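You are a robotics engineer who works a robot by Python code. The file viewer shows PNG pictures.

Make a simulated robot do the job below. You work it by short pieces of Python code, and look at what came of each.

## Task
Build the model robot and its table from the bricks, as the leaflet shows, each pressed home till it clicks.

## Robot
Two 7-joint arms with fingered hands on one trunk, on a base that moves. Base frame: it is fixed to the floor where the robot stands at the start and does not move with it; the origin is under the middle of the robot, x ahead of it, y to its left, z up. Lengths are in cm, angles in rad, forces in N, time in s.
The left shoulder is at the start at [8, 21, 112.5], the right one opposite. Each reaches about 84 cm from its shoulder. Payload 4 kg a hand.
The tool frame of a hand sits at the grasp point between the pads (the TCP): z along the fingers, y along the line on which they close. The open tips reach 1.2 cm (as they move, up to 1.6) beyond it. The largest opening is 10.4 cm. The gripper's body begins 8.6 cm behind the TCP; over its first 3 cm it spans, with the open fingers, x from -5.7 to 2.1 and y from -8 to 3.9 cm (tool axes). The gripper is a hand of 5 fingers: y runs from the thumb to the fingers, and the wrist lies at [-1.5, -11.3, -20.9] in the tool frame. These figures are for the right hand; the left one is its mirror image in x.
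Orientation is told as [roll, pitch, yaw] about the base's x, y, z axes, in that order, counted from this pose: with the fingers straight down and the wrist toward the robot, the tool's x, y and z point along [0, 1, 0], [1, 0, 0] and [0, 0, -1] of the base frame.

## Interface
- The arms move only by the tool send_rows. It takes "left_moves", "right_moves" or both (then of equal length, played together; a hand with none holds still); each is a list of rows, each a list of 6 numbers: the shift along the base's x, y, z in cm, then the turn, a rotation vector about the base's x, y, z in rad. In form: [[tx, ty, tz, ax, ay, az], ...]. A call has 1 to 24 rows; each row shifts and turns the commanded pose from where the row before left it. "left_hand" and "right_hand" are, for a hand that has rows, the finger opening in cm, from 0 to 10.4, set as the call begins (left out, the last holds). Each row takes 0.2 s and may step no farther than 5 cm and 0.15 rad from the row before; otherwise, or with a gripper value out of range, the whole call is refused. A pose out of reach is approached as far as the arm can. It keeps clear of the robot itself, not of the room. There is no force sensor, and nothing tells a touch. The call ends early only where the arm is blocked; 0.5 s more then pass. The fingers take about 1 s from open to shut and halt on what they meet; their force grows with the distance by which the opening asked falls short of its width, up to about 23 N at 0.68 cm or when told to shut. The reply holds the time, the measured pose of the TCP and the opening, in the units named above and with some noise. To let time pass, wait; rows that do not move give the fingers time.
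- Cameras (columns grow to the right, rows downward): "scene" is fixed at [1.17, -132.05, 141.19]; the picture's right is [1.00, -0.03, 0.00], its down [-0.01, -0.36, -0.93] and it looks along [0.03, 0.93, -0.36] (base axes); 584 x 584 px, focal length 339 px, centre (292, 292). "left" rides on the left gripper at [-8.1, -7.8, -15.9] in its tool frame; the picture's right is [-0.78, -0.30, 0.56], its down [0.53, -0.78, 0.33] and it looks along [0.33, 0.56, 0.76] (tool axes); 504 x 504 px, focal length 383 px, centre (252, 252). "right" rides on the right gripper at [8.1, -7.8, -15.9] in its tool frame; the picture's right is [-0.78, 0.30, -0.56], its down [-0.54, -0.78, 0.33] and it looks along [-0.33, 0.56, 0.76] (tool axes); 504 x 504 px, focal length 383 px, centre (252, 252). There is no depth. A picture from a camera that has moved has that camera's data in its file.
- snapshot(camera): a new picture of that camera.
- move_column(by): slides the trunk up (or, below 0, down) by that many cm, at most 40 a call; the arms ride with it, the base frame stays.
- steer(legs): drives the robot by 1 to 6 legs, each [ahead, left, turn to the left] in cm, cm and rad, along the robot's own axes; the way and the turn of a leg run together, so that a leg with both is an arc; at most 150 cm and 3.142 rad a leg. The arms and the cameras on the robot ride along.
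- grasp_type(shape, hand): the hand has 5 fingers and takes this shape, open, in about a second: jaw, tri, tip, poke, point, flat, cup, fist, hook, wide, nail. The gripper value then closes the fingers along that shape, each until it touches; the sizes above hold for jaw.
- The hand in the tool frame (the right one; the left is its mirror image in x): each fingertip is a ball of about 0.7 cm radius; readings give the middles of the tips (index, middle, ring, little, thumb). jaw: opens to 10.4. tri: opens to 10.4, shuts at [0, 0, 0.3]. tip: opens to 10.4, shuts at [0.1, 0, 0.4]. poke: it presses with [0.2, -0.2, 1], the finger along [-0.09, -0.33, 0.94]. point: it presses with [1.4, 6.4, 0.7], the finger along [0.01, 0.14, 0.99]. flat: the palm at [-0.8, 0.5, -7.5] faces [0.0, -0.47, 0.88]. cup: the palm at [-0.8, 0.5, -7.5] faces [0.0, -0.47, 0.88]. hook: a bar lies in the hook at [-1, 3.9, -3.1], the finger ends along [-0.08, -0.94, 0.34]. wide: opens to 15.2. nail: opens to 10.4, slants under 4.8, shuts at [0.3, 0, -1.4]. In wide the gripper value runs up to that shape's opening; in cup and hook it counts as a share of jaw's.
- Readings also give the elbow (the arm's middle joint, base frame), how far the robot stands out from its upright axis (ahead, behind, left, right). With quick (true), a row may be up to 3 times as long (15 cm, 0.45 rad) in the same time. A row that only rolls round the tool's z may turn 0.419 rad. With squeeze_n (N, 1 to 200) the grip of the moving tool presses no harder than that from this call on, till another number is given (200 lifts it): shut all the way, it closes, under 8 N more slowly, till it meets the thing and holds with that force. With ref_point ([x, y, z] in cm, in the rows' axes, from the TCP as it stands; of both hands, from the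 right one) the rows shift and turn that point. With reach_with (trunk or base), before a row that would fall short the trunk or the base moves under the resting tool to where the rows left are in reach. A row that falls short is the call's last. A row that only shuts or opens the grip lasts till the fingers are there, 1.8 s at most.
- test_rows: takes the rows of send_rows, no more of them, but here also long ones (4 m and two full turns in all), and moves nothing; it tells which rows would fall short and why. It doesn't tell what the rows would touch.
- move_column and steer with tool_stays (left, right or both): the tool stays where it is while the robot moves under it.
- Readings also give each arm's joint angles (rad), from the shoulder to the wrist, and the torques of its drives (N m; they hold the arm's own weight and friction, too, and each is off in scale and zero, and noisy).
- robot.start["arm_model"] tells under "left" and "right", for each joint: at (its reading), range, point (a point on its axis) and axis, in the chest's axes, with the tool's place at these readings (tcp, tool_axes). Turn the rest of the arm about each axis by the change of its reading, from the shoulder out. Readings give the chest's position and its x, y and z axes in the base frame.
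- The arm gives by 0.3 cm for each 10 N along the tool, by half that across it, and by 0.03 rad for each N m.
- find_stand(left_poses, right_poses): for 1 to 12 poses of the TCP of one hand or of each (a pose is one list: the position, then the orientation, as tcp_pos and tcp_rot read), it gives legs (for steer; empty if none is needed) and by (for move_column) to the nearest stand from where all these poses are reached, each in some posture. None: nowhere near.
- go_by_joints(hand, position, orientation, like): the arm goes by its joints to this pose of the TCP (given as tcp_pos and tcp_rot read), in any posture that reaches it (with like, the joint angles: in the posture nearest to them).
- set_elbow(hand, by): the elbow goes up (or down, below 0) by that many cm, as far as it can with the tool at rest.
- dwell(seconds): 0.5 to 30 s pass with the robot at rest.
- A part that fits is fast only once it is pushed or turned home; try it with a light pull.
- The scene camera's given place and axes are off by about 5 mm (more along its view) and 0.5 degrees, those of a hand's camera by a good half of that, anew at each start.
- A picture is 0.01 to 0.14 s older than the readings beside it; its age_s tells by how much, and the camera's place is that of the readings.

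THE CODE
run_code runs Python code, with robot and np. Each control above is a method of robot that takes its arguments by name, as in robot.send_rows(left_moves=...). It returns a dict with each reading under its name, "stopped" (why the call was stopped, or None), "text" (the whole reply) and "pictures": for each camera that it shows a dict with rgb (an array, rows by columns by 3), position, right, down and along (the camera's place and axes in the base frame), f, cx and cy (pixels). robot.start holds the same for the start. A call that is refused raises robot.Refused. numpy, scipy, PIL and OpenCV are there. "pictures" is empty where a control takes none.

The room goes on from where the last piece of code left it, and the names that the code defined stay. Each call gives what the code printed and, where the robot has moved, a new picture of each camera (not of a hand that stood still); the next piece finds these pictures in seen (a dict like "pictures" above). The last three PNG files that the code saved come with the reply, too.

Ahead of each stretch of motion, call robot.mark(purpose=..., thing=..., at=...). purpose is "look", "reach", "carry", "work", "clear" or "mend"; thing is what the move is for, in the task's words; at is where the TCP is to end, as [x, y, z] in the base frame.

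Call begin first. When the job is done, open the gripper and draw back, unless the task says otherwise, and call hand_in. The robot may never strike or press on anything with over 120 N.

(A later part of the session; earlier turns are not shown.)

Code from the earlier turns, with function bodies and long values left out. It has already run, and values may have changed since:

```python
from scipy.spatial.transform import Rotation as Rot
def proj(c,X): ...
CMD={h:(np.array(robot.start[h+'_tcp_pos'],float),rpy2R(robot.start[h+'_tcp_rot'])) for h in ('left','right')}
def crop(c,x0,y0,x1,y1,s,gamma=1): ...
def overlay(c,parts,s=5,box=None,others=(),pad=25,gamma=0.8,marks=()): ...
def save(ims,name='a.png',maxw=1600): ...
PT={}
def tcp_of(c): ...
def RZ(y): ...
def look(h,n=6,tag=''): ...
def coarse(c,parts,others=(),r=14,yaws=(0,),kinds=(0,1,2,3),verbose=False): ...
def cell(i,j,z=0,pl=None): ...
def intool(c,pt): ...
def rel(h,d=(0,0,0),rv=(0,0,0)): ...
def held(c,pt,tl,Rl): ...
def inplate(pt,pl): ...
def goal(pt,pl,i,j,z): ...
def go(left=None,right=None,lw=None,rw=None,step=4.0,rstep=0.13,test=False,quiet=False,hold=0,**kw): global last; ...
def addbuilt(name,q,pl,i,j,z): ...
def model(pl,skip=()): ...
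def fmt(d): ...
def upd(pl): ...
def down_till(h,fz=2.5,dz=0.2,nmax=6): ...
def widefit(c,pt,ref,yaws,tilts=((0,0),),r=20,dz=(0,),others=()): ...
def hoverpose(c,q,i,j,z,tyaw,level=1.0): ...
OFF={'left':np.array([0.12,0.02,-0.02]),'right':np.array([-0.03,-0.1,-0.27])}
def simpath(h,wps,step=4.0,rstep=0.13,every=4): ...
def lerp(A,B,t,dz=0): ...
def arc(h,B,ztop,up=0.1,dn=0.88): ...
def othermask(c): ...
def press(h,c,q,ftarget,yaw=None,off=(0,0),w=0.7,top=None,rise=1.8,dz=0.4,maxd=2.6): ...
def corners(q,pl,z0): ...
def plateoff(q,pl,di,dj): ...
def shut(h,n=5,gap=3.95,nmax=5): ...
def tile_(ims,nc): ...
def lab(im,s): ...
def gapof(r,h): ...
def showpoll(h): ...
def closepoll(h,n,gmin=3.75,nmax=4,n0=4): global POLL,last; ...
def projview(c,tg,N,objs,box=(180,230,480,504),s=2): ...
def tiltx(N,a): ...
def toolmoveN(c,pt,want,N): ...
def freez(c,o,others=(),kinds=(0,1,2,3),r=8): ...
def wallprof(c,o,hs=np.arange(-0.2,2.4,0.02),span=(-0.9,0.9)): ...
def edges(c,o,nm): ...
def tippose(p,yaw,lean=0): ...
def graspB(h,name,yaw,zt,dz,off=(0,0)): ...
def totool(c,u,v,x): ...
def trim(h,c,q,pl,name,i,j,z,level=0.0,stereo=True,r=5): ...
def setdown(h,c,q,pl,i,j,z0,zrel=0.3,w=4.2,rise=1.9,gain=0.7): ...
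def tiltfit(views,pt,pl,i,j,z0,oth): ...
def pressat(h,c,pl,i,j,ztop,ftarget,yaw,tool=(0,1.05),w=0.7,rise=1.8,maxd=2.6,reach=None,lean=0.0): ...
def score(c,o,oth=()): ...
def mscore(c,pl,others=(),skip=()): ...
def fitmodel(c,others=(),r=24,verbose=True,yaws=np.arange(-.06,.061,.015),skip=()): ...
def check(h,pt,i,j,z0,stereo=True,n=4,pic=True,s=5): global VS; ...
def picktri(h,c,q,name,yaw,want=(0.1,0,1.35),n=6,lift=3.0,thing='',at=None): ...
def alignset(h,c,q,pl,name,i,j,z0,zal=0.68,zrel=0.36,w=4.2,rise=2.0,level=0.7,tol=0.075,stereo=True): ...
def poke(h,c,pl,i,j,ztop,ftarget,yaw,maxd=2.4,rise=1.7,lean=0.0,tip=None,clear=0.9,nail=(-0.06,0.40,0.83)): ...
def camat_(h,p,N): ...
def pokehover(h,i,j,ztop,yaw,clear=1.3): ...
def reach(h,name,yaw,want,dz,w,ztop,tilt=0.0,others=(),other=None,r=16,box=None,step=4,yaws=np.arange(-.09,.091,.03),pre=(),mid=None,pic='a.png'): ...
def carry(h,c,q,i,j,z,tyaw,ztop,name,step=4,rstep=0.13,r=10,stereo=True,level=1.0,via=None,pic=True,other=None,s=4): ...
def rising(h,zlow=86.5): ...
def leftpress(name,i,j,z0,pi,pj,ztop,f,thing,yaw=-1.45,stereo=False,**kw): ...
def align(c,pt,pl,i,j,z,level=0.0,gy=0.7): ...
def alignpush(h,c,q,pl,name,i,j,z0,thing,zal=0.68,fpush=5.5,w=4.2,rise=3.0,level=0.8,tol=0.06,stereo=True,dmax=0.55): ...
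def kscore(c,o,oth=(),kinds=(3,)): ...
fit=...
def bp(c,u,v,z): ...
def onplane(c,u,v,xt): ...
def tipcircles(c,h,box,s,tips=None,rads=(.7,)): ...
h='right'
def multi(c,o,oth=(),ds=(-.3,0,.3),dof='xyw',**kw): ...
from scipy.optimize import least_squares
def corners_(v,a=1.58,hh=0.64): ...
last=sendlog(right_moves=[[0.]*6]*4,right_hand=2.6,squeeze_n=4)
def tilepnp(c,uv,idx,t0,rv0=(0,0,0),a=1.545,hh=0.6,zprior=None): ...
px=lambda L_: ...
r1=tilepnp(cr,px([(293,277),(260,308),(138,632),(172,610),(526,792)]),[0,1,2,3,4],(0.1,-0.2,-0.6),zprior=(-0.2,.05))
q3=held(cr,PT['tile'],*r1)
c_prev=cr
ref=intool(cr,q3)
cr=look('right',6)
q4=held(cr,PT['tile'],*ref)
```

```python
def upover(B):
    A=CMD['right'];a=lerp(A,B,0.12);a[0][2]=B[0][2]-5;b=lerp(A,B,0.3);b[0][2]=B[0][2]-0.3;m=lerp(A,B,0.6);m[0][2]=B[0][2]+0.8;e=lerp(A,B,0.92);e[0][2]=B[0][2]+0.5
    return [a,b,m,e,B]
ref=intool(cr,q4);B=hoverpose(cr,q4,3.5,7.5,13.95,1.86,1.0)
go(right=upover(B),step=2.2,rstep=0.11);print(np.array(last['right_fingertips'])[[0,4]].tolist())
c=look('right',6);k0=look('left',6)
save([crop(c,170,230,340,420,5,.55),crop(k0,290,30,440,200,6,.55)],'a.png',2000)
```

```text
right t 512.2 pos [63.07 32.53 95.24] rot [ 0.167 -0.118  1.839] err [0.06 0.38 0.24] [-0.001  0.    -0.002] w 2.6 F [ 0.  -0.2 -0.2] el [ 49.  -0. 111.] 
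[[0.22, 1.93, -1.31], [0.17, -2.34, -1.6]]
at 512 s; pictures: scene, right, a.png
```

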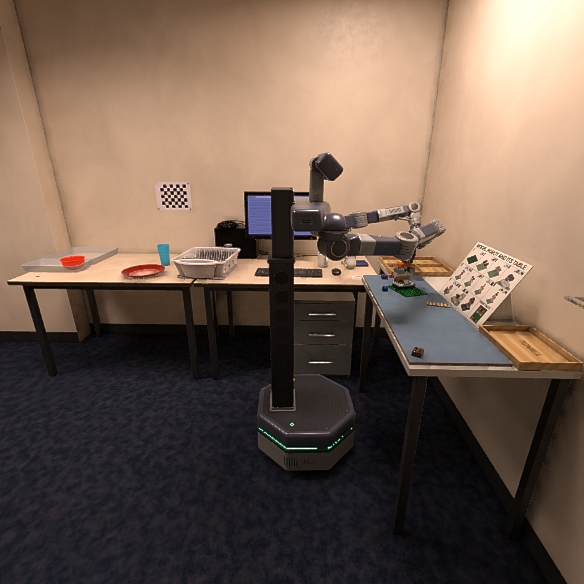

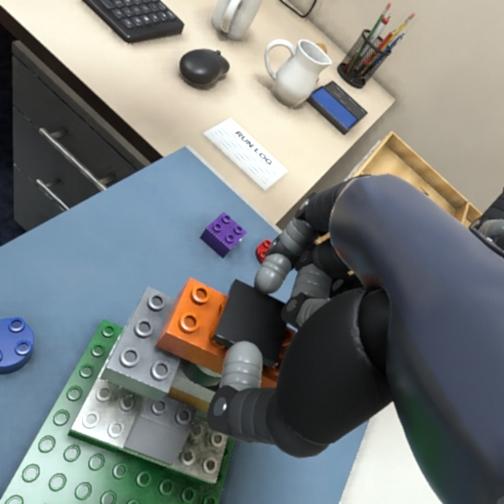

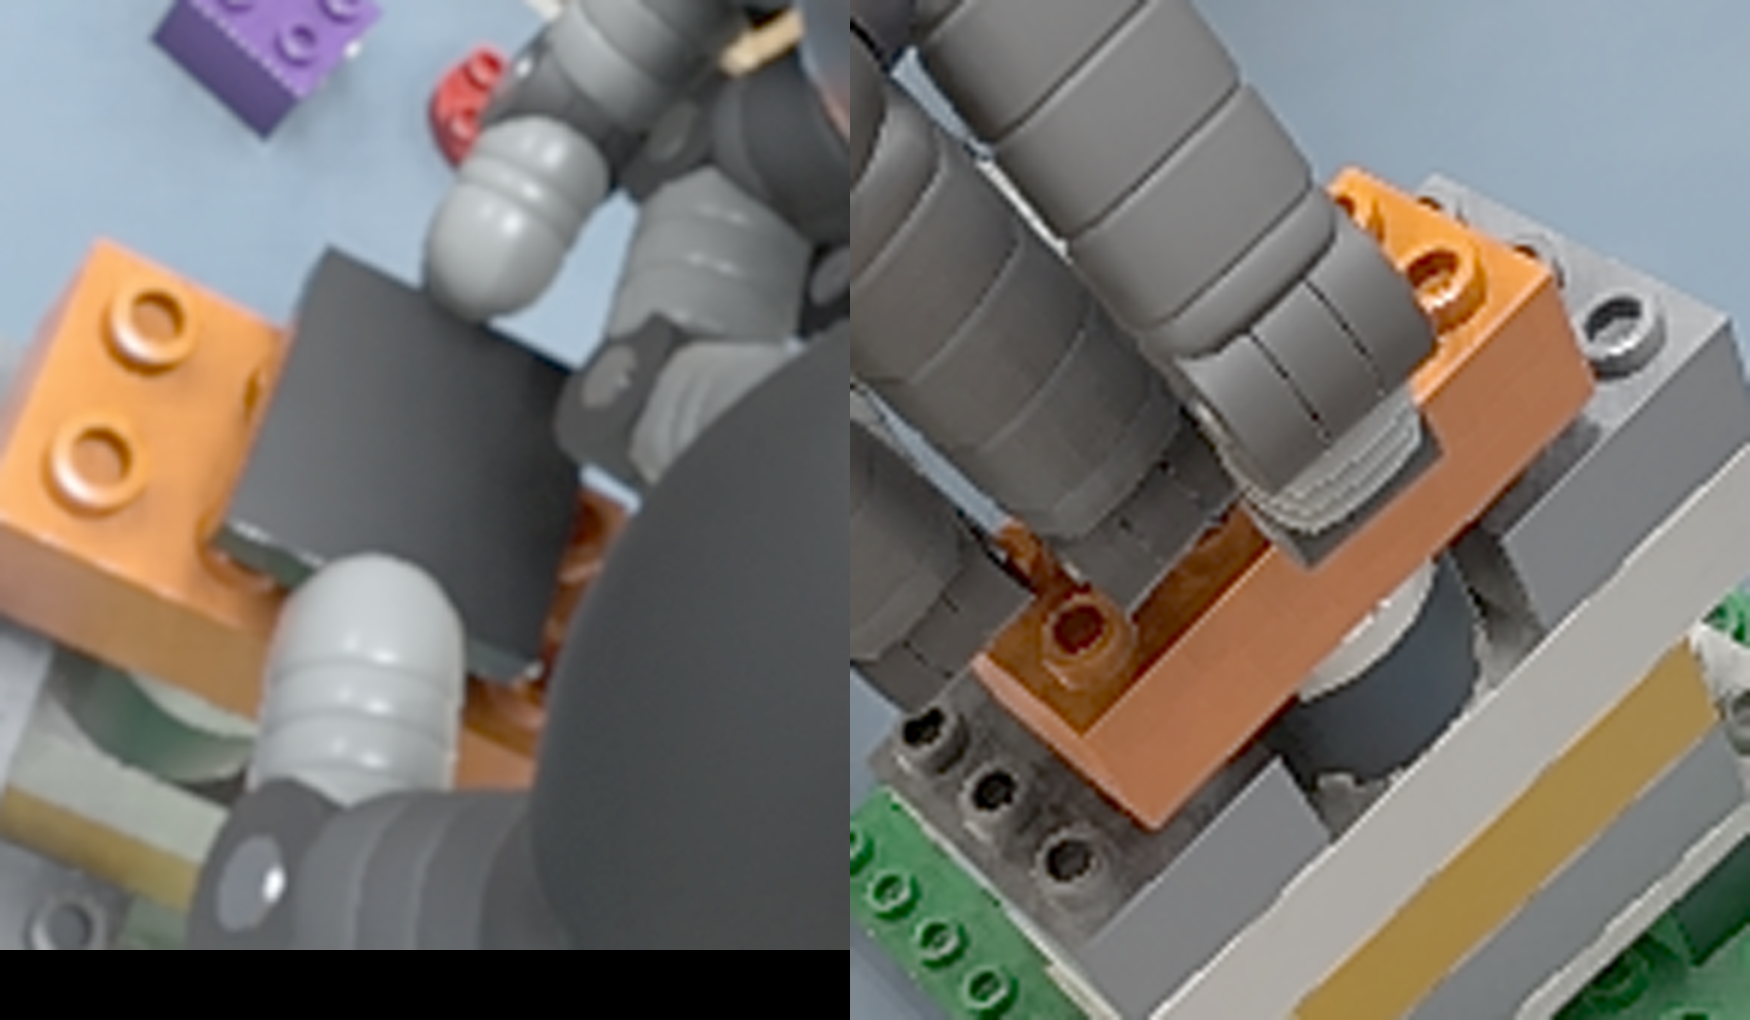

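```python
px5=lambda L_:np.array(L_)/5+[170,230]-0.5
def tilefit(c,ref,zs=0.06,ts=0.1):
    q=held(c,PT['tile'],*ref);pl=fitmodel(c,[q]);mod=model(pl)
    fit(c,q,mod,dof='xyzuvw',prior={'z':zs,'u':ts,'v':ts},rngs=(2,1.6,1.2,1.2));t,Rl=intool(c,q);print('  ',fmt(inplate(q,pl)),'in tool',t,Rl[:2,2]);return q,pl
r2=tilepnp(c,px5([(328,245),(210,541),(231,516),(537,657),(514,683)]),[0,2,3,4,5],(0.0,-0.3,-0.56),(0.1,-0.16,0))
r2=tilepnp(c,px5([(328,245),(210,541),(231,516),(537,657),(514,683)]),[0,2,3,4,5],(0.0,-0.3,-0.56),(0.1,-0.16,0),zprior=(-0.28,.05))
q,pl=tilefit(c,r2);upd(pl)
save([overlay(c,model(pl)+[q],6,(140,250,320,430),gamma=.55)],'a.png',2000)
```

```text
t [-0.02 -0.21 -0.43] rv [ 0.132 -0.232  0.012] res [ 0.2  0.2 -0.3  0.1 -0.1 -0.1  0.7  0.3 -0.5 -0.6]
t [ 0.01 -0.24 -0.48] rv [ 0.14  -0.226  0.013] res [ 0.1  0.1 -0.4  0.1 -0.1 -0.2  0.9  0.4 -0.5 -0.4  0.4]
   base(right) [64.46 27.33 81.24] yaw 1.861 score 0.37
fit tile     p [63.303 32.088 95.631] yaw 1.814 tilt [-0.091  0.014] moved [ 0.026 -0.015 -0.    -0.006 -0.028 -0.017] rms 0.24 q 0.38 n 82
   i 3.663 j 7.558 z 13.792 yaw -0.044 tilt [0.04  0.083] in tool [-0.022 -0.271 -0.494] [0.247 0.153]
at 512 s; pictures: a.png
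```

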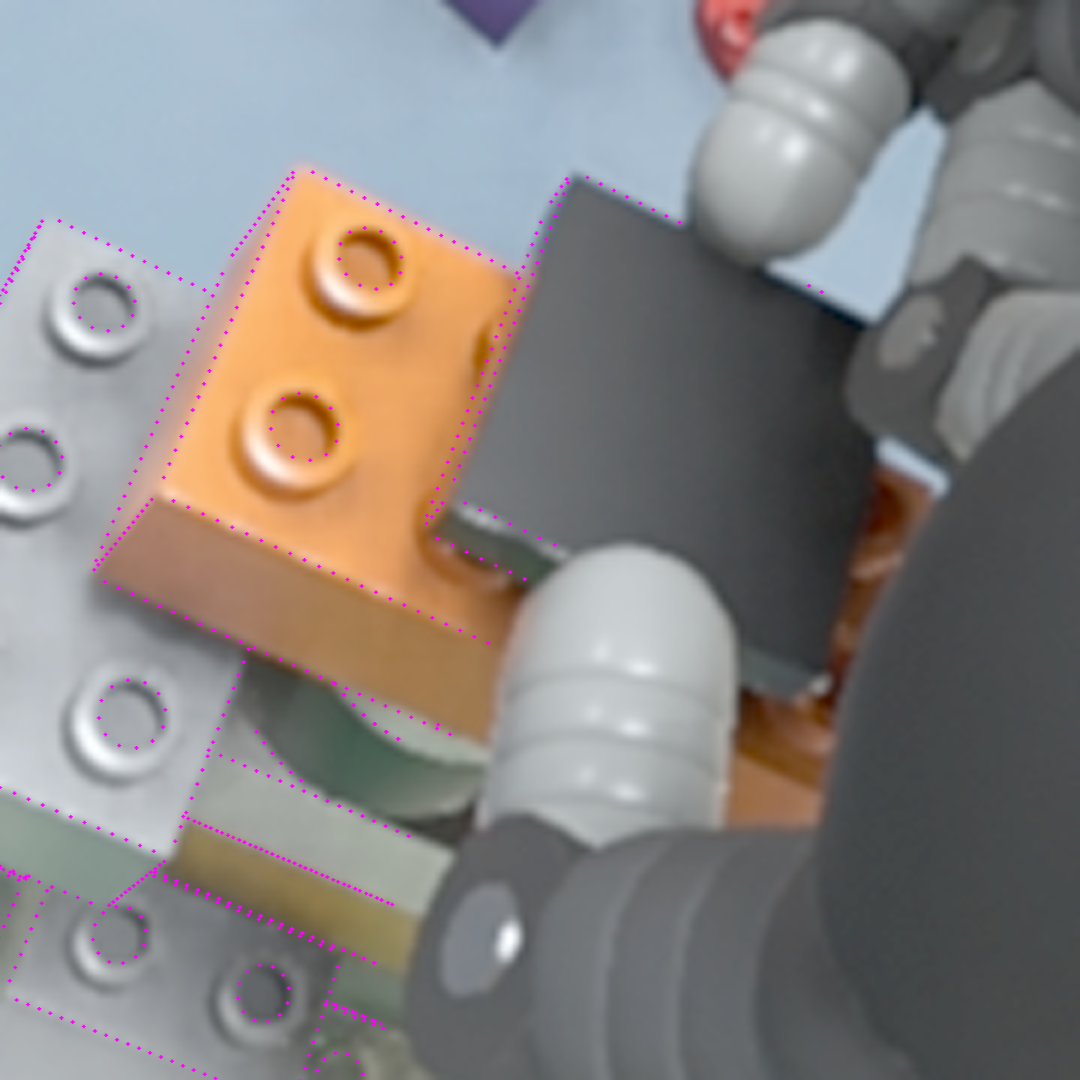

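```python
ref=intool(c,q);go(right=[align(c,q,pl,3.5,7.5,12.8+0.68,level=0.7,gy=0.8)],step=0.3)
c=look('right',6);q,pl=tilefit(c,ref);upd(pl)
save([overlay(c,model(pl)+[q],6,(140,250,320,430),gamma=.55),crop(c,200,265,310,385,8,.55)],'a.png',2000)
```

```text
right t 513.3 pos [62.67 32.38 95.01] rot [ 0.228 -0.141  1.869] err [-0.07  0.4   0.31] [-0.005  0.001 -0.   ] w 2.55 F [-0.7  0.2 -0.9] el [ 49.   2. 111.] 
   base(right) [64.47 27.4  81.24] yaw 1.861 score 0.39
fit tile     p [63.023 32.073 95.397] yaw 1.862 tilt [-0.04  -0.016] moved [-0.045 -0.042  0.001  0.021 -0.014  0.006] rms 0.23 q 0.42 n 81
   i 3.482 j 7.561 z 13.551 yaw 0.000 tilt [-0.003  0.042] in tool [ 0.021 -0.288 -0.487] [0.266 0.138]
at 513 s; pictures: scene, right, a.png
```

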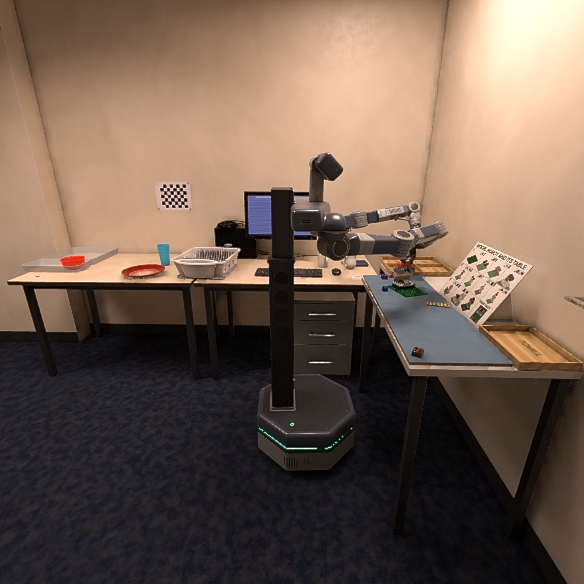

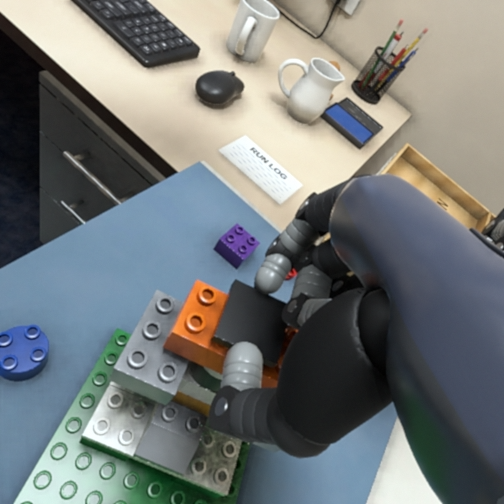

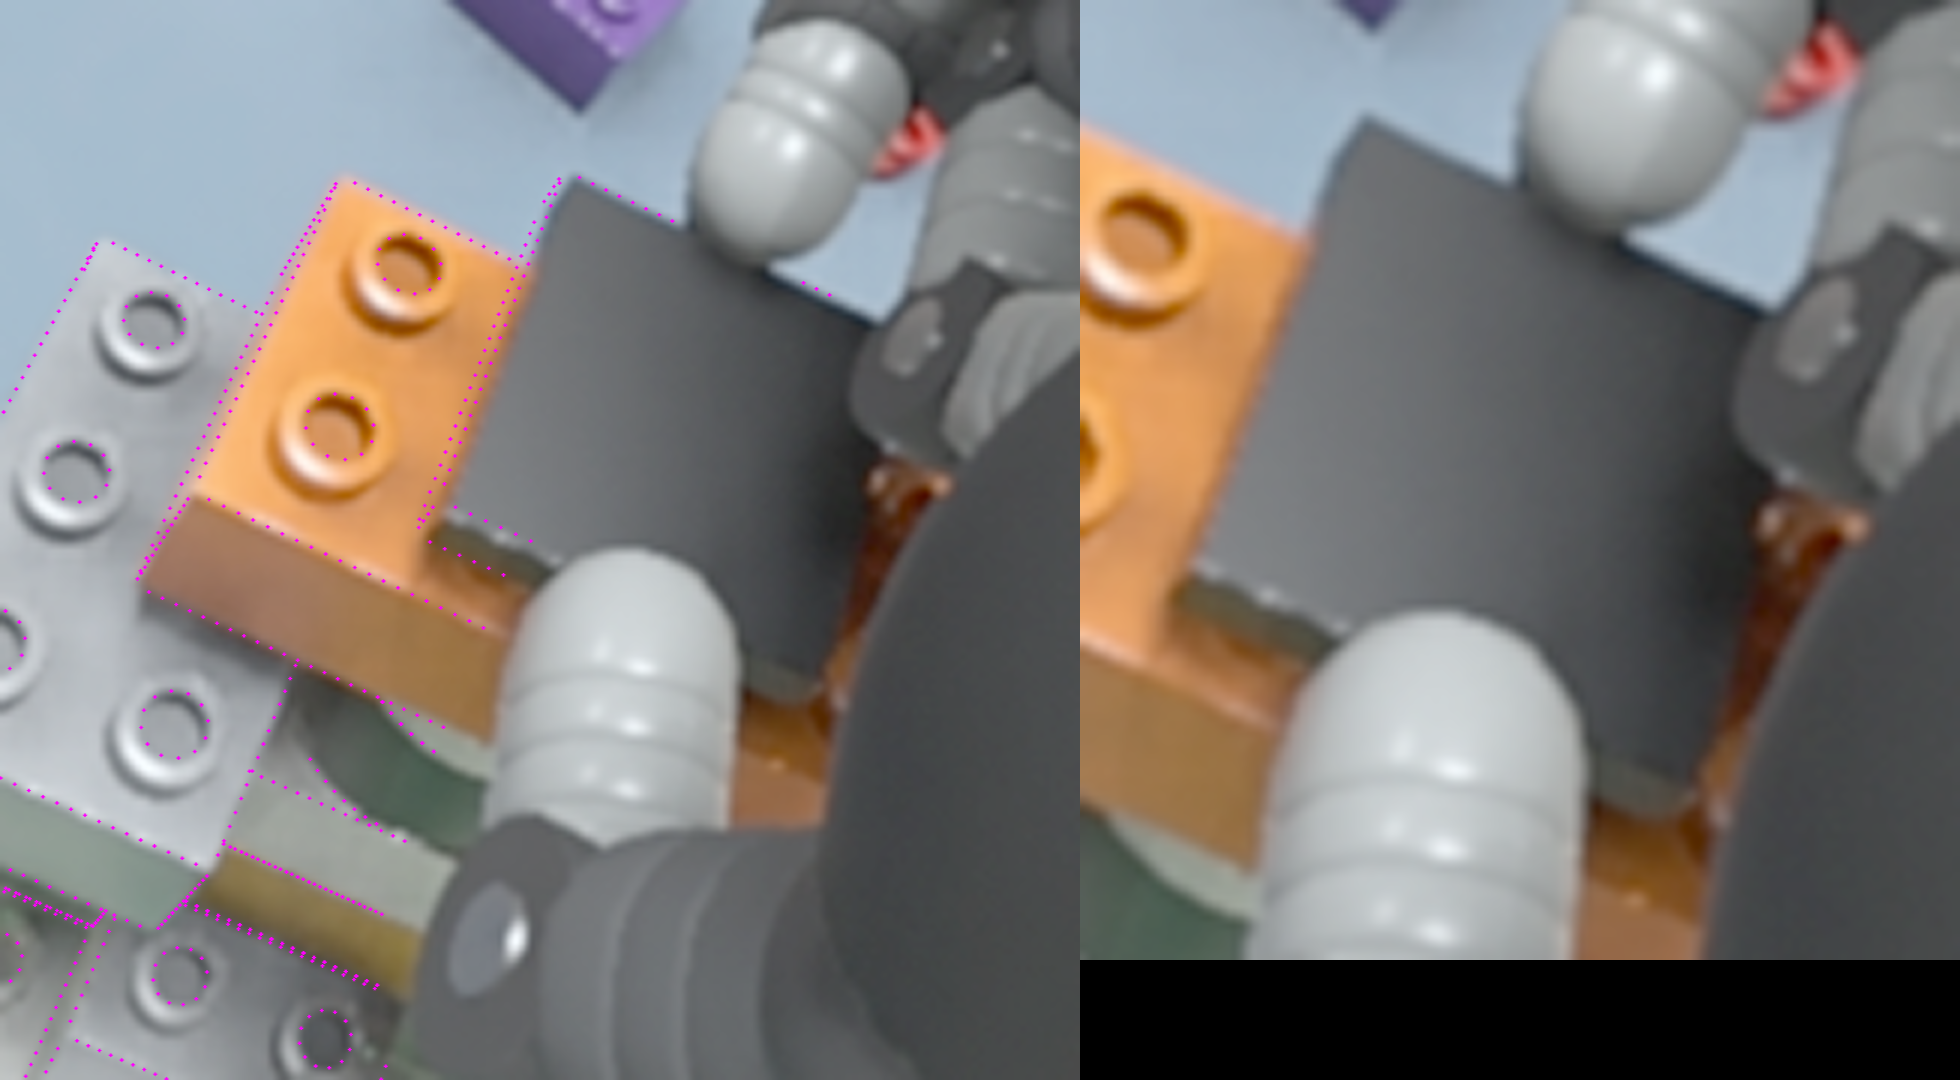

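```python
px8=lambda L_:np.array(L_)/8+[200,265]-0.5
def tilepnp2(c,uv,idx,lines,q0,pl,zt=None,a=1.545,hh=0.6):
    C=np.array([(a,a,hh),(a,a,0),(-a,a,0),(-a,a,hh),(-a,-a,hh),(-a,-a,0),(a,-a,hh)]);p_,M_=tcp_of(c)
    def mk(v): return q0.copy(q0.p+v[:3],Rot.from_rotvec(v[3:]).as_matrix()@q0.R)
    def f(v):
        o=mk(v);U=proj(c,o.p+C@o.R.T);e=list((U[idx]-uv).ravel())
        for (i0,i1),u in lines: d=U[i1]-U[i0];d/=np.linalg.norm(d);w=u-U[i0];e.append(d[0]*w[1]-d[1]*w[0])
        if zt is not None: e.append((intool(c,o)[0][2]-zt[0])/zt[1]*0.4)
        return np.array(e)
    s=least_squares(f,np.zeros(6));o=mk(s.x);print(fmt(inplate(o,pl)),'in tool',intool(c,o)[0],'res',s.fun.round(1));return o
uv=px8([(286,116),(92,597),(112,566),(620,778),(596,818)]);ln=[((4,6),px8((680,525))),((0,6),px8((690,312))),((1,2),px8((228,238)))]
for zt in (None,(-0.55,.01),(-0.48,.01),(-0.4,.01)): o=tilepnp2(c,uv,[0,2,3,4,5],ln,q,pl,zt)
tp=np.array(last['right_fingertips']);save([tipcircles(c,'right',np.array([200,230,320,420]),6)],'a.png',2000)
```

```text
i 3.516 j 7.591 z 13.519 yaw 0.004 tilt [-0.045  0.064] in tool [-0.041 -0.246 -0.462] res [-0.3  0.8 -0.4  0.5  0.5 -0.6  0.5  0.3 -1.5 -0.5 -0.9  0.8  0. ]
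i 3.501 j 7.556 z 13.605 yaw 0.003 tilt [-0.038  0.062] in tool [ 0.003 -0.289 -0.547] res [-0.4  0.6 -0.6  0.5  0.4 -0.8  0.8  0.4 -1.4 -0.2 -1.1  0.8 -0.2  0.1]
i 3.513 j 7.583 z 13.536 yaw 0.004 tilt [-0.044  0.064] in tool [-0.032 -0.255 -0.479] res [-0.4  0.7 -0.5  0.5  0.5 -0.7  0.6  0.3 -1.5 -0.4 -1.   0.8 -0.   0. ]
i 3.526 j 7.615 z 13.458 yaw 0.004 tilt [-0.05   0.066] in tool [-0.073 -0.216 -0.402] res [-0.3  0.9 -0.3  0.6  0.6 -0.5  0.4  0.2 -1.6 -0.6 -0.8  0.8  0.1 -0.1]
at 513 s; pictures: a.png
```

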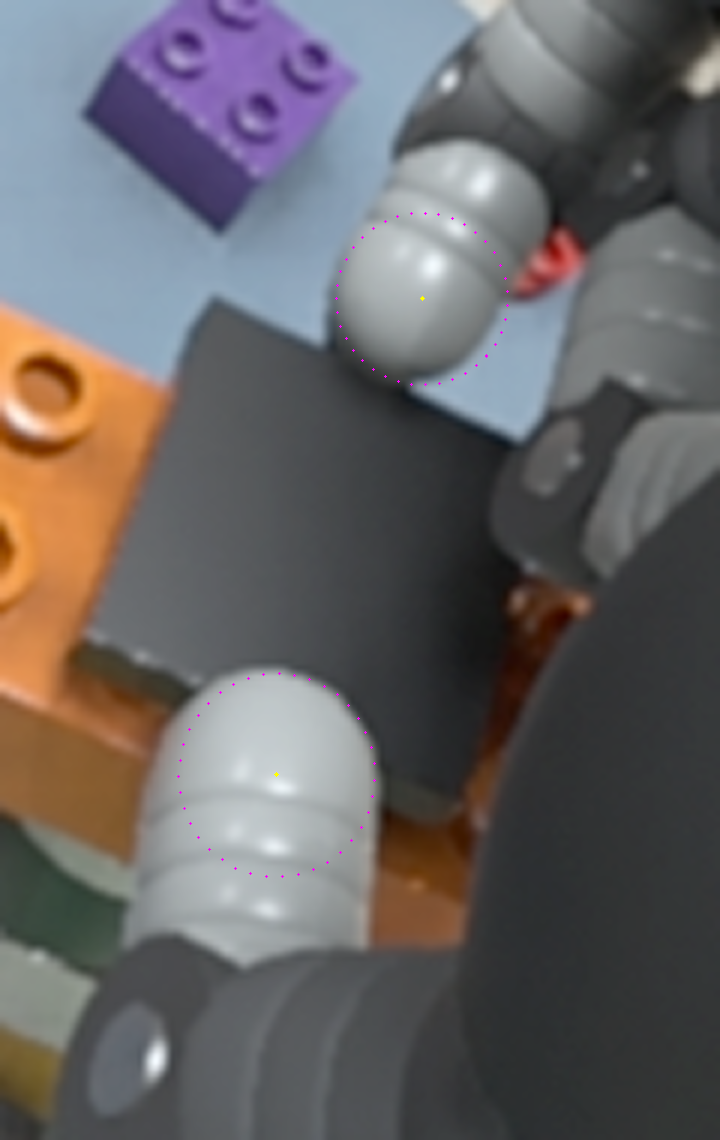

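```python
q=tilepnp2(c,uv,[0,2,3,4,5],ln,q,pl,(-0.5,.01));ref=intool(c,q)
W1=align(c,q,pl,3.5,7.495,12.8+0.58,level=0.4,gy=0);W2=(W1[0]-[0,0,0.27],W1[1])
go(right=[W1,W2],step=0.2)
c=look('right',6);q,pl=tilefit(c,ref);upd(pl)
save([overlay(c,model(pl)+[goal(q,pl,3.5,7.5,12.8+.35)],8,(190,265,310,385),gamma=.55),crop(c,200,265,310,385,8,.55)],'a.png',2000)
```

```text
i 3.509 j 7.576 z 13.556 yaw 0.003 tilt [-0.042  0.063] in tool [-0.022 -0.265 -0.499] res [-0.4  0.7 -0.5  0.5  0.5 -0.7  0.6  0.4 -1.4 -0.4 -1.   0.8 -0.1  0. ]
right t 514.6 pos [62.81 32.16 94.53] rot [ 0.251 -0.124  1.868] err [0.05 0.31 0.28] [-0.004 -0.002  0.002] w 2.63 F [0.6 0.2 3.3] el [ 48.   3. 112.] 
   base(right) [64.35 27.41 81.27] yaw 1.860 score 0.39
fit tile     p [62.978 32.019 95.064] yaw 1.849 tilt [-0.088 -0.05 ] moved [-0.055  0.102 -0.     0.017 -0.054 -0.019] rms 0.24 q 0.48 n 78
   i 3.507 j 7.506 z 13.194 yaw -0.013 tilt [-0.023  0.098] in tool [-0.039 -0.153 -0.491] [0.342 0.1  ]
at 515 s; pictures: scene, right, a.png
```

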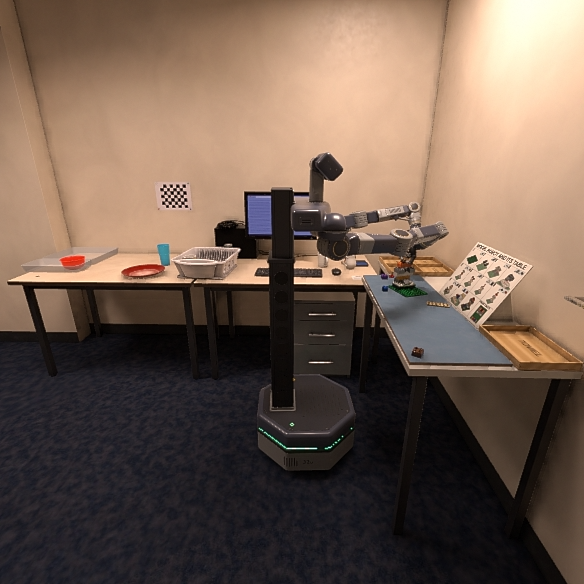

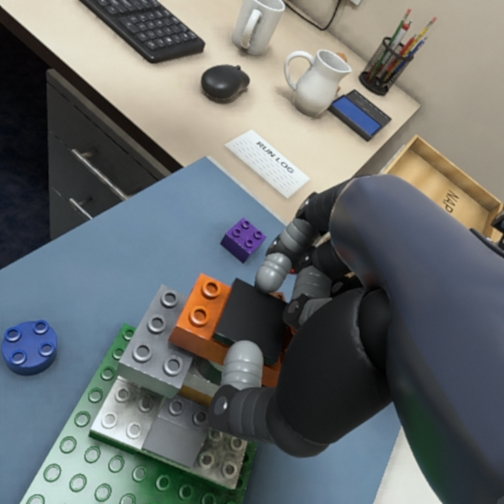

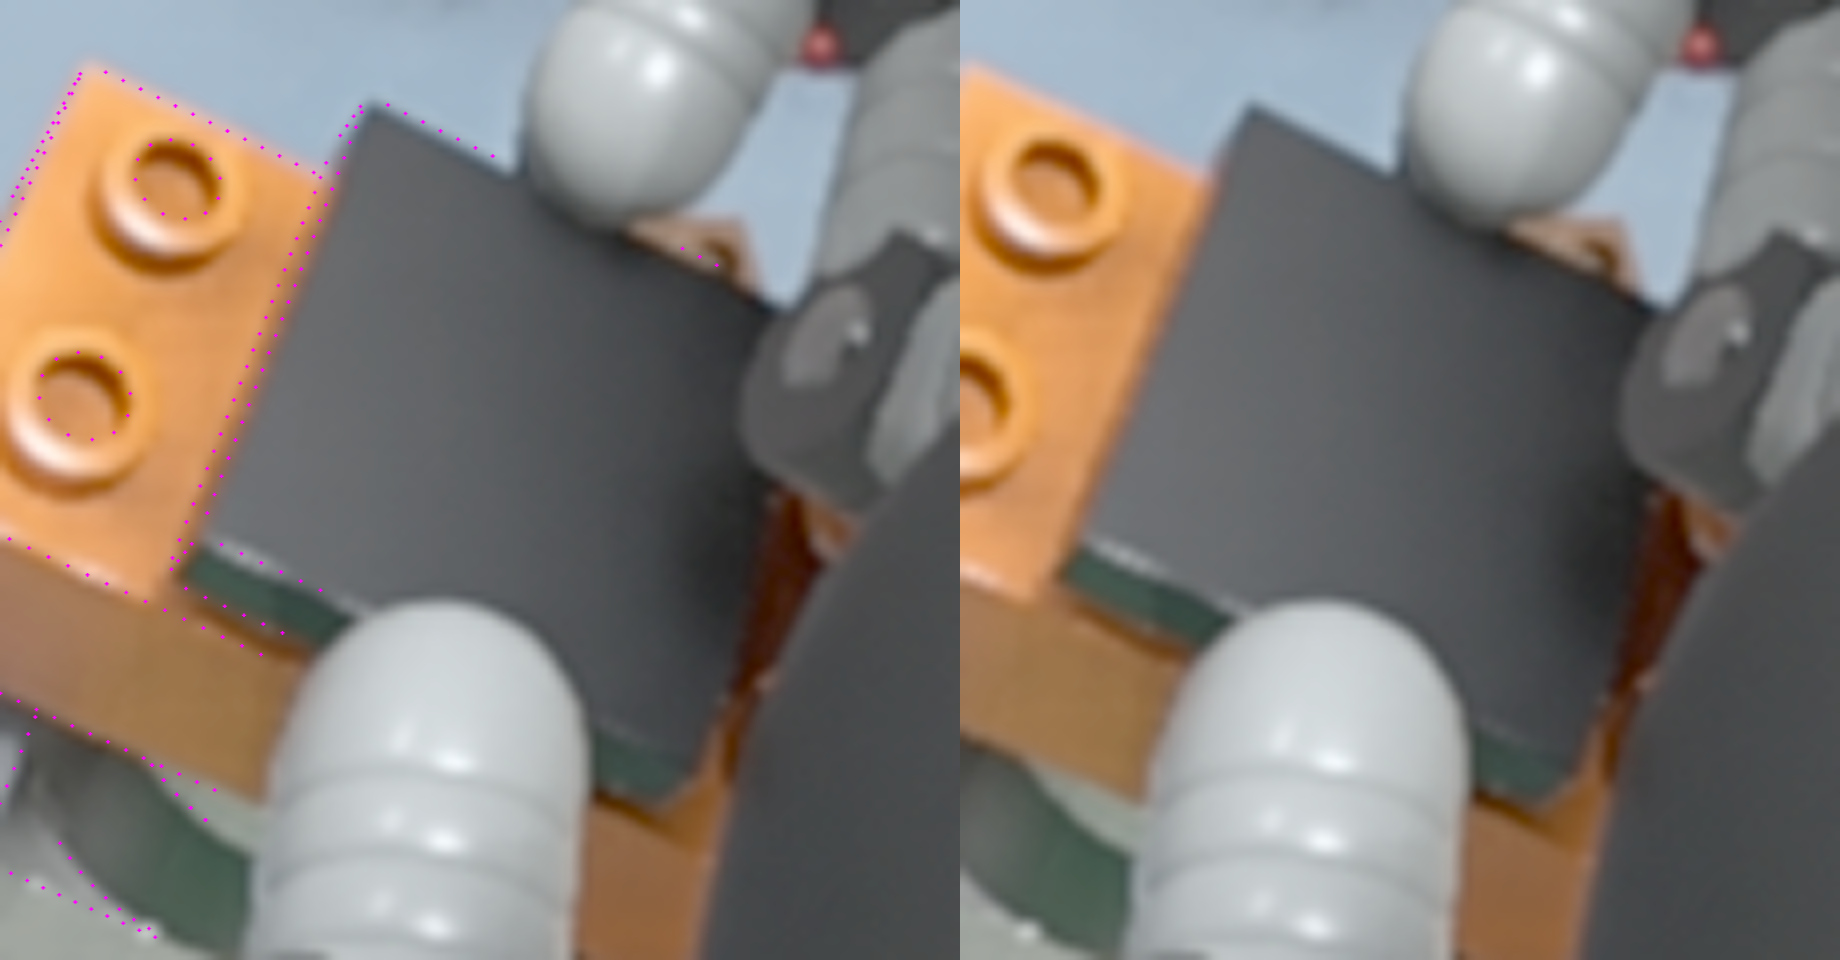

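```python
PT['tile'].R=q.R.copy()
robot.mark(purpose='clear',thing='black 2x2 tile',at=[float(v) for v in CMD[h][0]+[0,0,2.4]])
go(right=[rel(h,(0,0,0.05))],rw=3.8,hold=2,squeeze_n=200)
go(right=[rel(h,(0,0,1.0)),(CMD[h][0]+[0,0,2.8],lerp(CMD[h],(CMD[h][0],RZ(1.87)),0.7)[1])],step=1.0)
c,q,pl,z=check(h,PT['tile'],3.5,7.5,12.8,stereo=True,s=7)
```

```text
right t 516.5 pos [62.6  32.27 94.47] rot [ 0.253 -0.124  1.868] err [-0.16  0.42  0.17] [-0.005  0.     0.002] w 3.83 F [-0.2 -0.4  0.4] el [ 48.   3. 112.] 
right t 518.2 pos [63.03 32.18 97.15] rot [ 0.073 -0.039  1.871] err [0.27 0.33 0.05] [ 0.001 -0.002 -0.001] w 3.83 F [ 0.4  0.4 -0.9] el [ 50.  -1. 113.] 
   base(left) [64.43 27.62 81.17] yaw 1.857 score 0.46
   base(right) [64.58 27.47 81.32] yaw 1.857 score 0.37
fit tile     p [63.186 32.04  95.062] yaw 1.857 tilt [ 0.017 -0.026] moved [ 0.006 -0.024 -0.029  0.024  0.019  0.   ] rms 0.22 q 0.40 n 239
    i 3.494 j 7.496 z 13.131 yaw 0.000 tilt [-0.028 -0.012] 
    corners {'i4.5 j6.5': 0.27, 'i2.5 j6.5': 0.3, 'i4.5 j8.5': 0.36, 'i2.5 j8.5': 0.4}
at 518 s; pictures: scene, right, a.png
```

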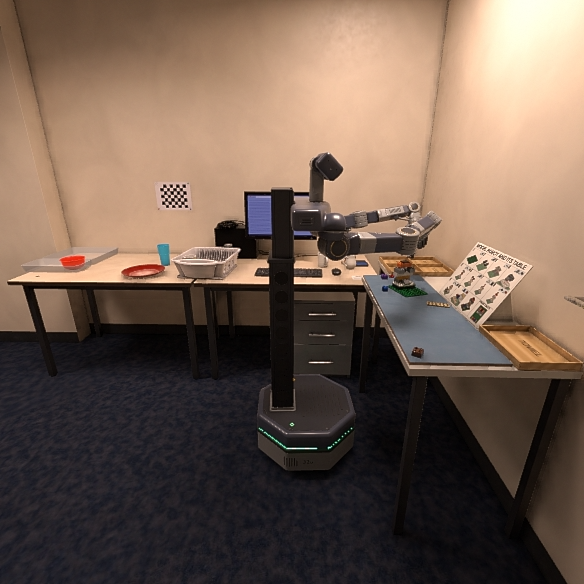

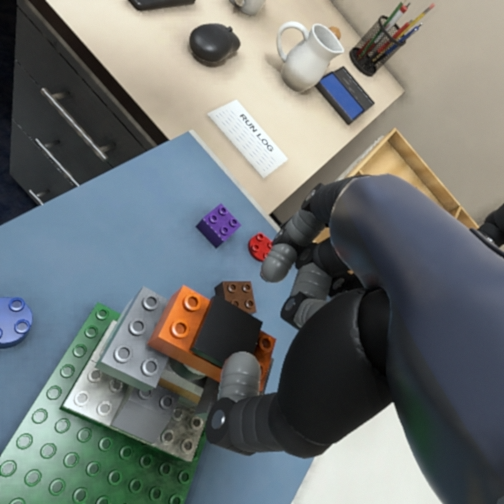

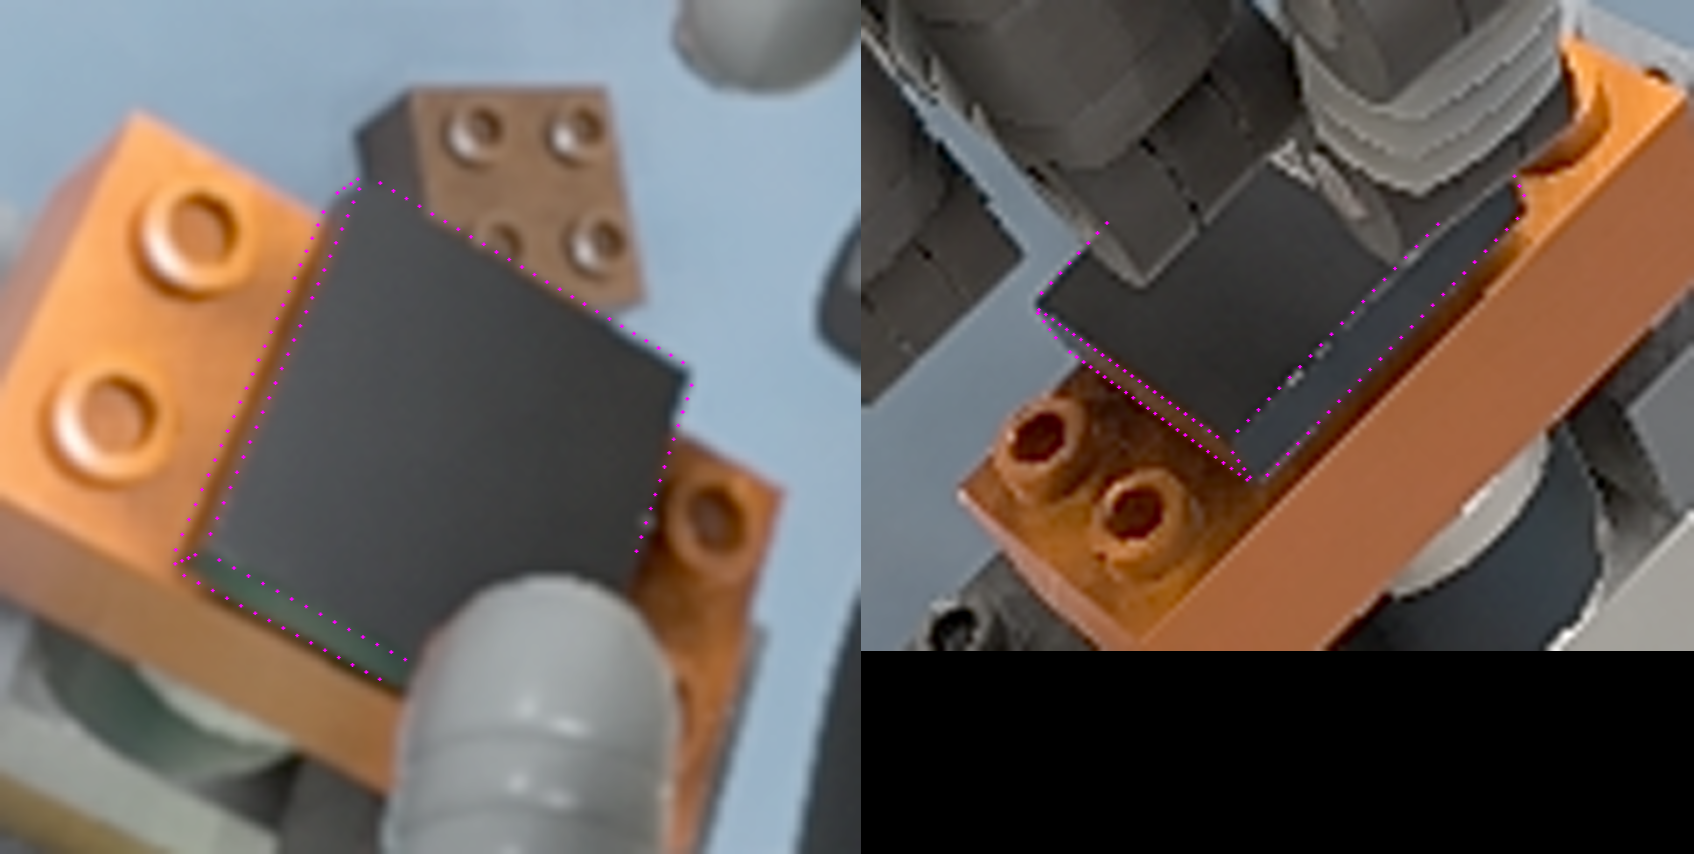

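```python
H=pokehover('left',3.5,7.5,13.44+0.33,-1.45);Lc=CMD['left']
robot.mark(purpose='reach',thing='brown 2x2 brick (table leg)',at=[45.8,-34.6,81.5])
cr,qr=reach('right','brownA',0.956,(0.2,-0.1,0.22),3.6,4.1,97.3,tilt=-0.04,pre=[rel('right',(0.0,-1.5,0.8))],other=[Lc,Lc,(H[0]+[2,2.5,1.3],H[1]),H],pic='b.png',r=45,yaws=np.arange(-.4,.41,.04))
c,q,pl,z=leftpress('tile',3.5,7.5,12.8,3.5,7.47,13.44+0.33,18,'black 2x2 tile')
```

```text
left t 524.0 pos [63.34 32.58 97.94] rot [ 0.001 -0.003 -1.455] err [-0.1   0.04 -0.14] [-0.003 -0.001 -0.005] w 0.01 F [-0.1  0.4  1.5] el [ 38.  60. 112.] 
right t 524.0 pos [ 45.97 -34.4   85.07] rot [ 0.    -0.04   0.958] err [-0.15  0.55  0.22] [ 0.    -0.     0.002] w 4.07 F [-0.2  0.1  0.8] el [ 12. -34. 102.] 
fit brownA   p [ 45.965 -34.854  81.301] yaw 0.913 tilt [0. 0.] moved [-0.008 -0.011 -0.003] rms 0.28 q 0.43 n 194
   in tool [-0.096 -0.416  3.892]
   base(left) [64.38 27.61 81.13] yaw 1.857 score 0.47
   tip [-0.26, 0.11, 0.33]
    (0.55, 96.38, [0.8, -1.2, 9.4], [-0.18, -0.09, 0.27])
    (1.06, 96.27, [1.1, -0.5, 15.7], [-0.29, -0.16, 0.23])
    (1.26, 96.28, [0.4, -1.0, 17.1], [-0.29, -0.16, 0.23])
    (1.46, 96.27, [1.0, -0.6, 22.5], [-0.29, -0.16, 0.23])
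left t 529.2 pos [63.12 32.56 98.1 ] rot [-0.007  0.    -1.449] err [-0.13  0.08  0.06] [-0.001  0.004 -0.005] w 0.01 F [-0.2  0.4  1.5] el [ 38.  60. 112.] 
   base(left) [64.29 27.61 81.25] yaw 1.855 score 0.47
fit tile     p [62.943 32.132 94.635] yaw 1.856 tilt [ 0.008 -0.013] moved [ 0.002 -0.003 -0.041  0.007  0.008  0.001] rms 0.23 q 0.37 n 120
    i 3.498 j 7.501 z 12.759 yaw 0.001 tilt [-0.009 -0.006] 
    corners {'i4.5 j6.5': -0.06, 'i2.5 j6.5': -0.05, 'i4.5 j8.5': -0.04, 'i2.5 j8.5': -0.02}
at 529 s; pictures: scene, right, left, b.png, a.png
```

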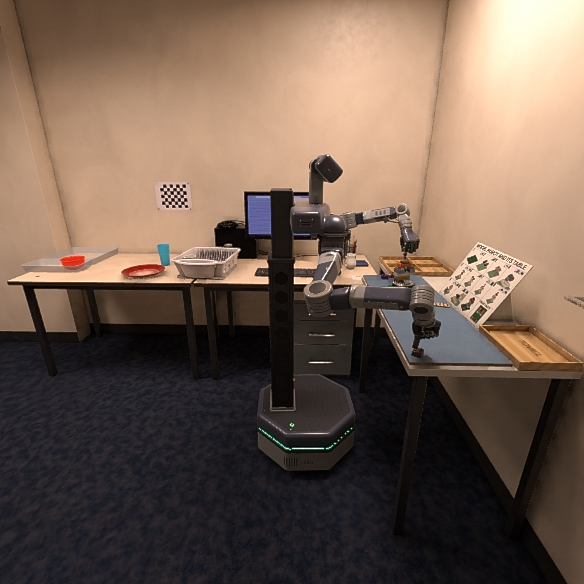

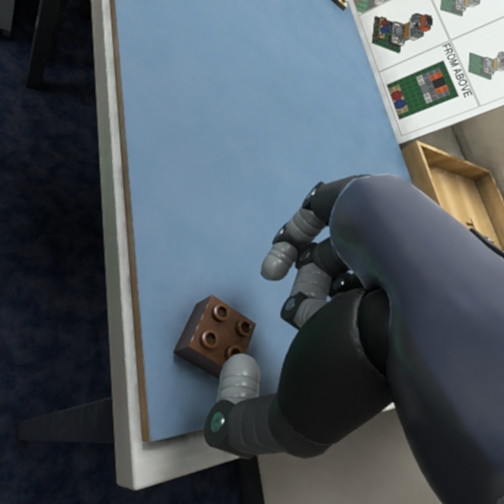

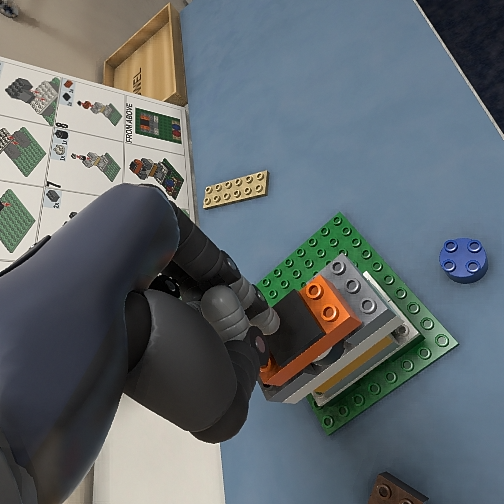

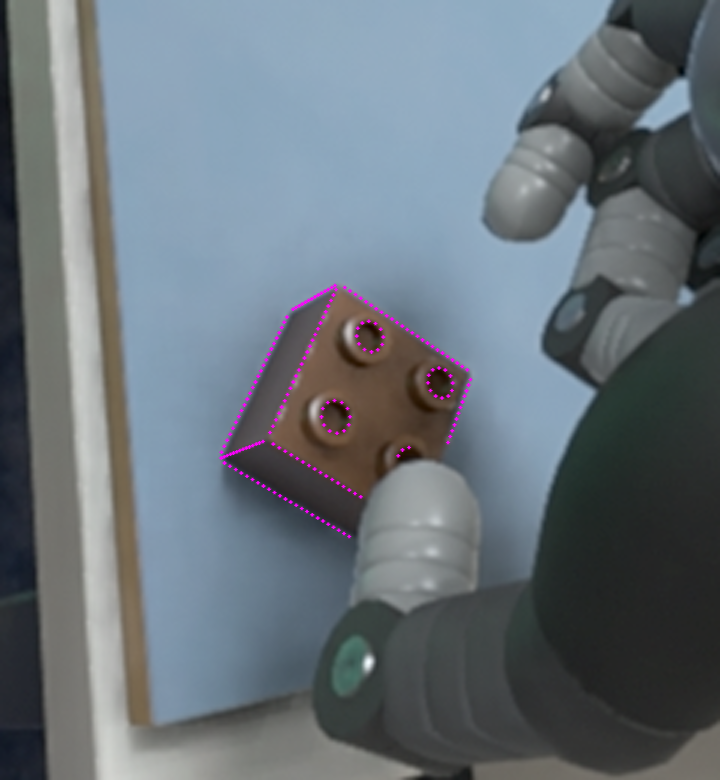

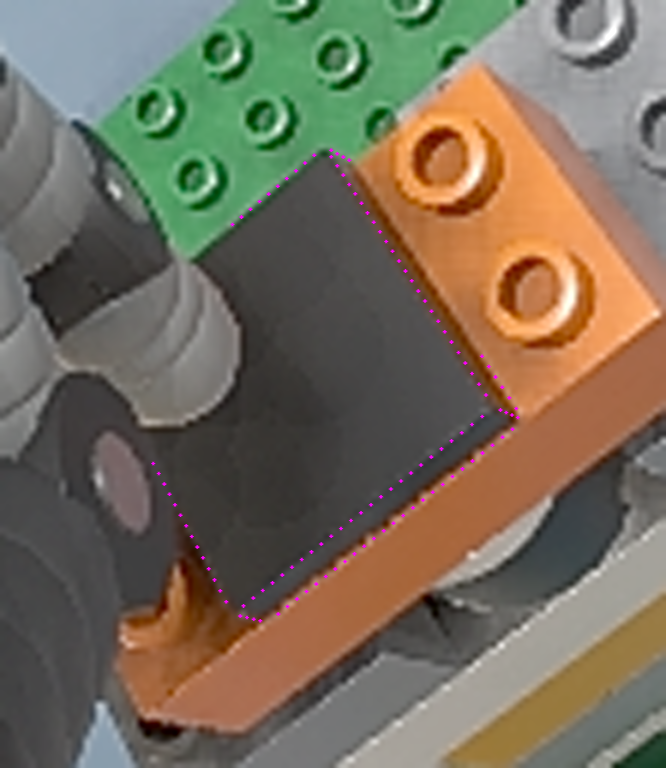

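```python
addbuilt('tile',q,pl,3.5,7.5,12.8)
o=PT['brownB'];yw=o.yaw+np.pi/2;N=tiltx(RZ(yw),-0.04);B=(o.p-N@np.array([-0.2,-0.1,0.22])+[0,0,4.4]+OFF['left'],N);A=CMD['left']
robot.mark(purpose='reach',thing='brown 2x2 brick (table leg)',at=[float(v) for v in o.p+[0,0,0.22]])
m1=lerp(A,B,0.55);m1[0][2]=98.3;m2=lerp(A,B,0.92);m2[0][2]=94.5;m3=lerp(A,B,1.0);m3[0][2]=89.5
go(left=[m1,m2,m3,B],step=3.0)
cl=look('left',5);ql=o.copy();coarse(cl,ql,(),16,np.arange(-.09,.091,.03));fit(cl,ql,(),dof='xyw',rngs=(3,2,1.5,1.2,1.2));print(intool(cl,ql)[0]);PT['brownB']=ql.copy()
last=robot.grasp_type(shape='nail',hand='left')
yw=ql.yaw+np.pi/2;N=tiltx(RZ(yw),-0.04);W=toolmoveN(cl,ql,(-0.2,-0.1,0.22),N)
go(left=[(W[0]+[0,0,2.0],W[1])],lw=4.1,step=0.45,hold=1,squeeze_n=200);print(np.array(last['left_fingertips'])[[0,1,4]].tolist())
cl=look('left',5);coarse(cl,ql,(),8,np.arange(-.03,.031,.03));fit(cl,ql,(),dof='xyw',rngs=(3,2,1.5,1.2,1.2));print(intool(cl,ql)[0]);PT['brownB']=ql.copy()
save([overlay(cl,[ql],4,(150,220,380,450),gamma=.7)],'a.png',2000)
```

```text
left t 532.0 pos [64.66 43.   85.9 ] rot [ 0.002 -0.035 -0.737] err [-0.16  0.36 -0.  ] [ 0.005  0.002 -0.002] w 0.01 F [ 0.8 -0.3 -0.9] el [ 29.  64. 107.] 
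fit brownB   p [64.478 42.501 81.301] yaw -2.300 tilt [0. 0.] moved [0.017 0.041 0.006] rms 0.23 q 0.46 n 207
[-0.417 -0.066  4.655]
left t 534.5 pos [64.72 42.52 83.38] rot [-0.002 -0.047 -0.727] err [-0.09  0.17 -0.09] [-0.003 -0.    -0.   ] w 4.19 F [-0.3 -0.1  0.9] el [ 29.  64. 105.] 
[[-0.09, 2.79, -1.42], [0.86, -0.47, -4.75], [-0.02, -2.83, -1.49]]
fit brownB   p [64.51  42.505 81.301] yaw -2.296 tilt [0. 0.] moved [0.032 0.004 0.004] rms 0.25 q 0.45 n 201
[-0.029 -0.313  2.201]
at 535 s; pictures: scene, left, a.png
```

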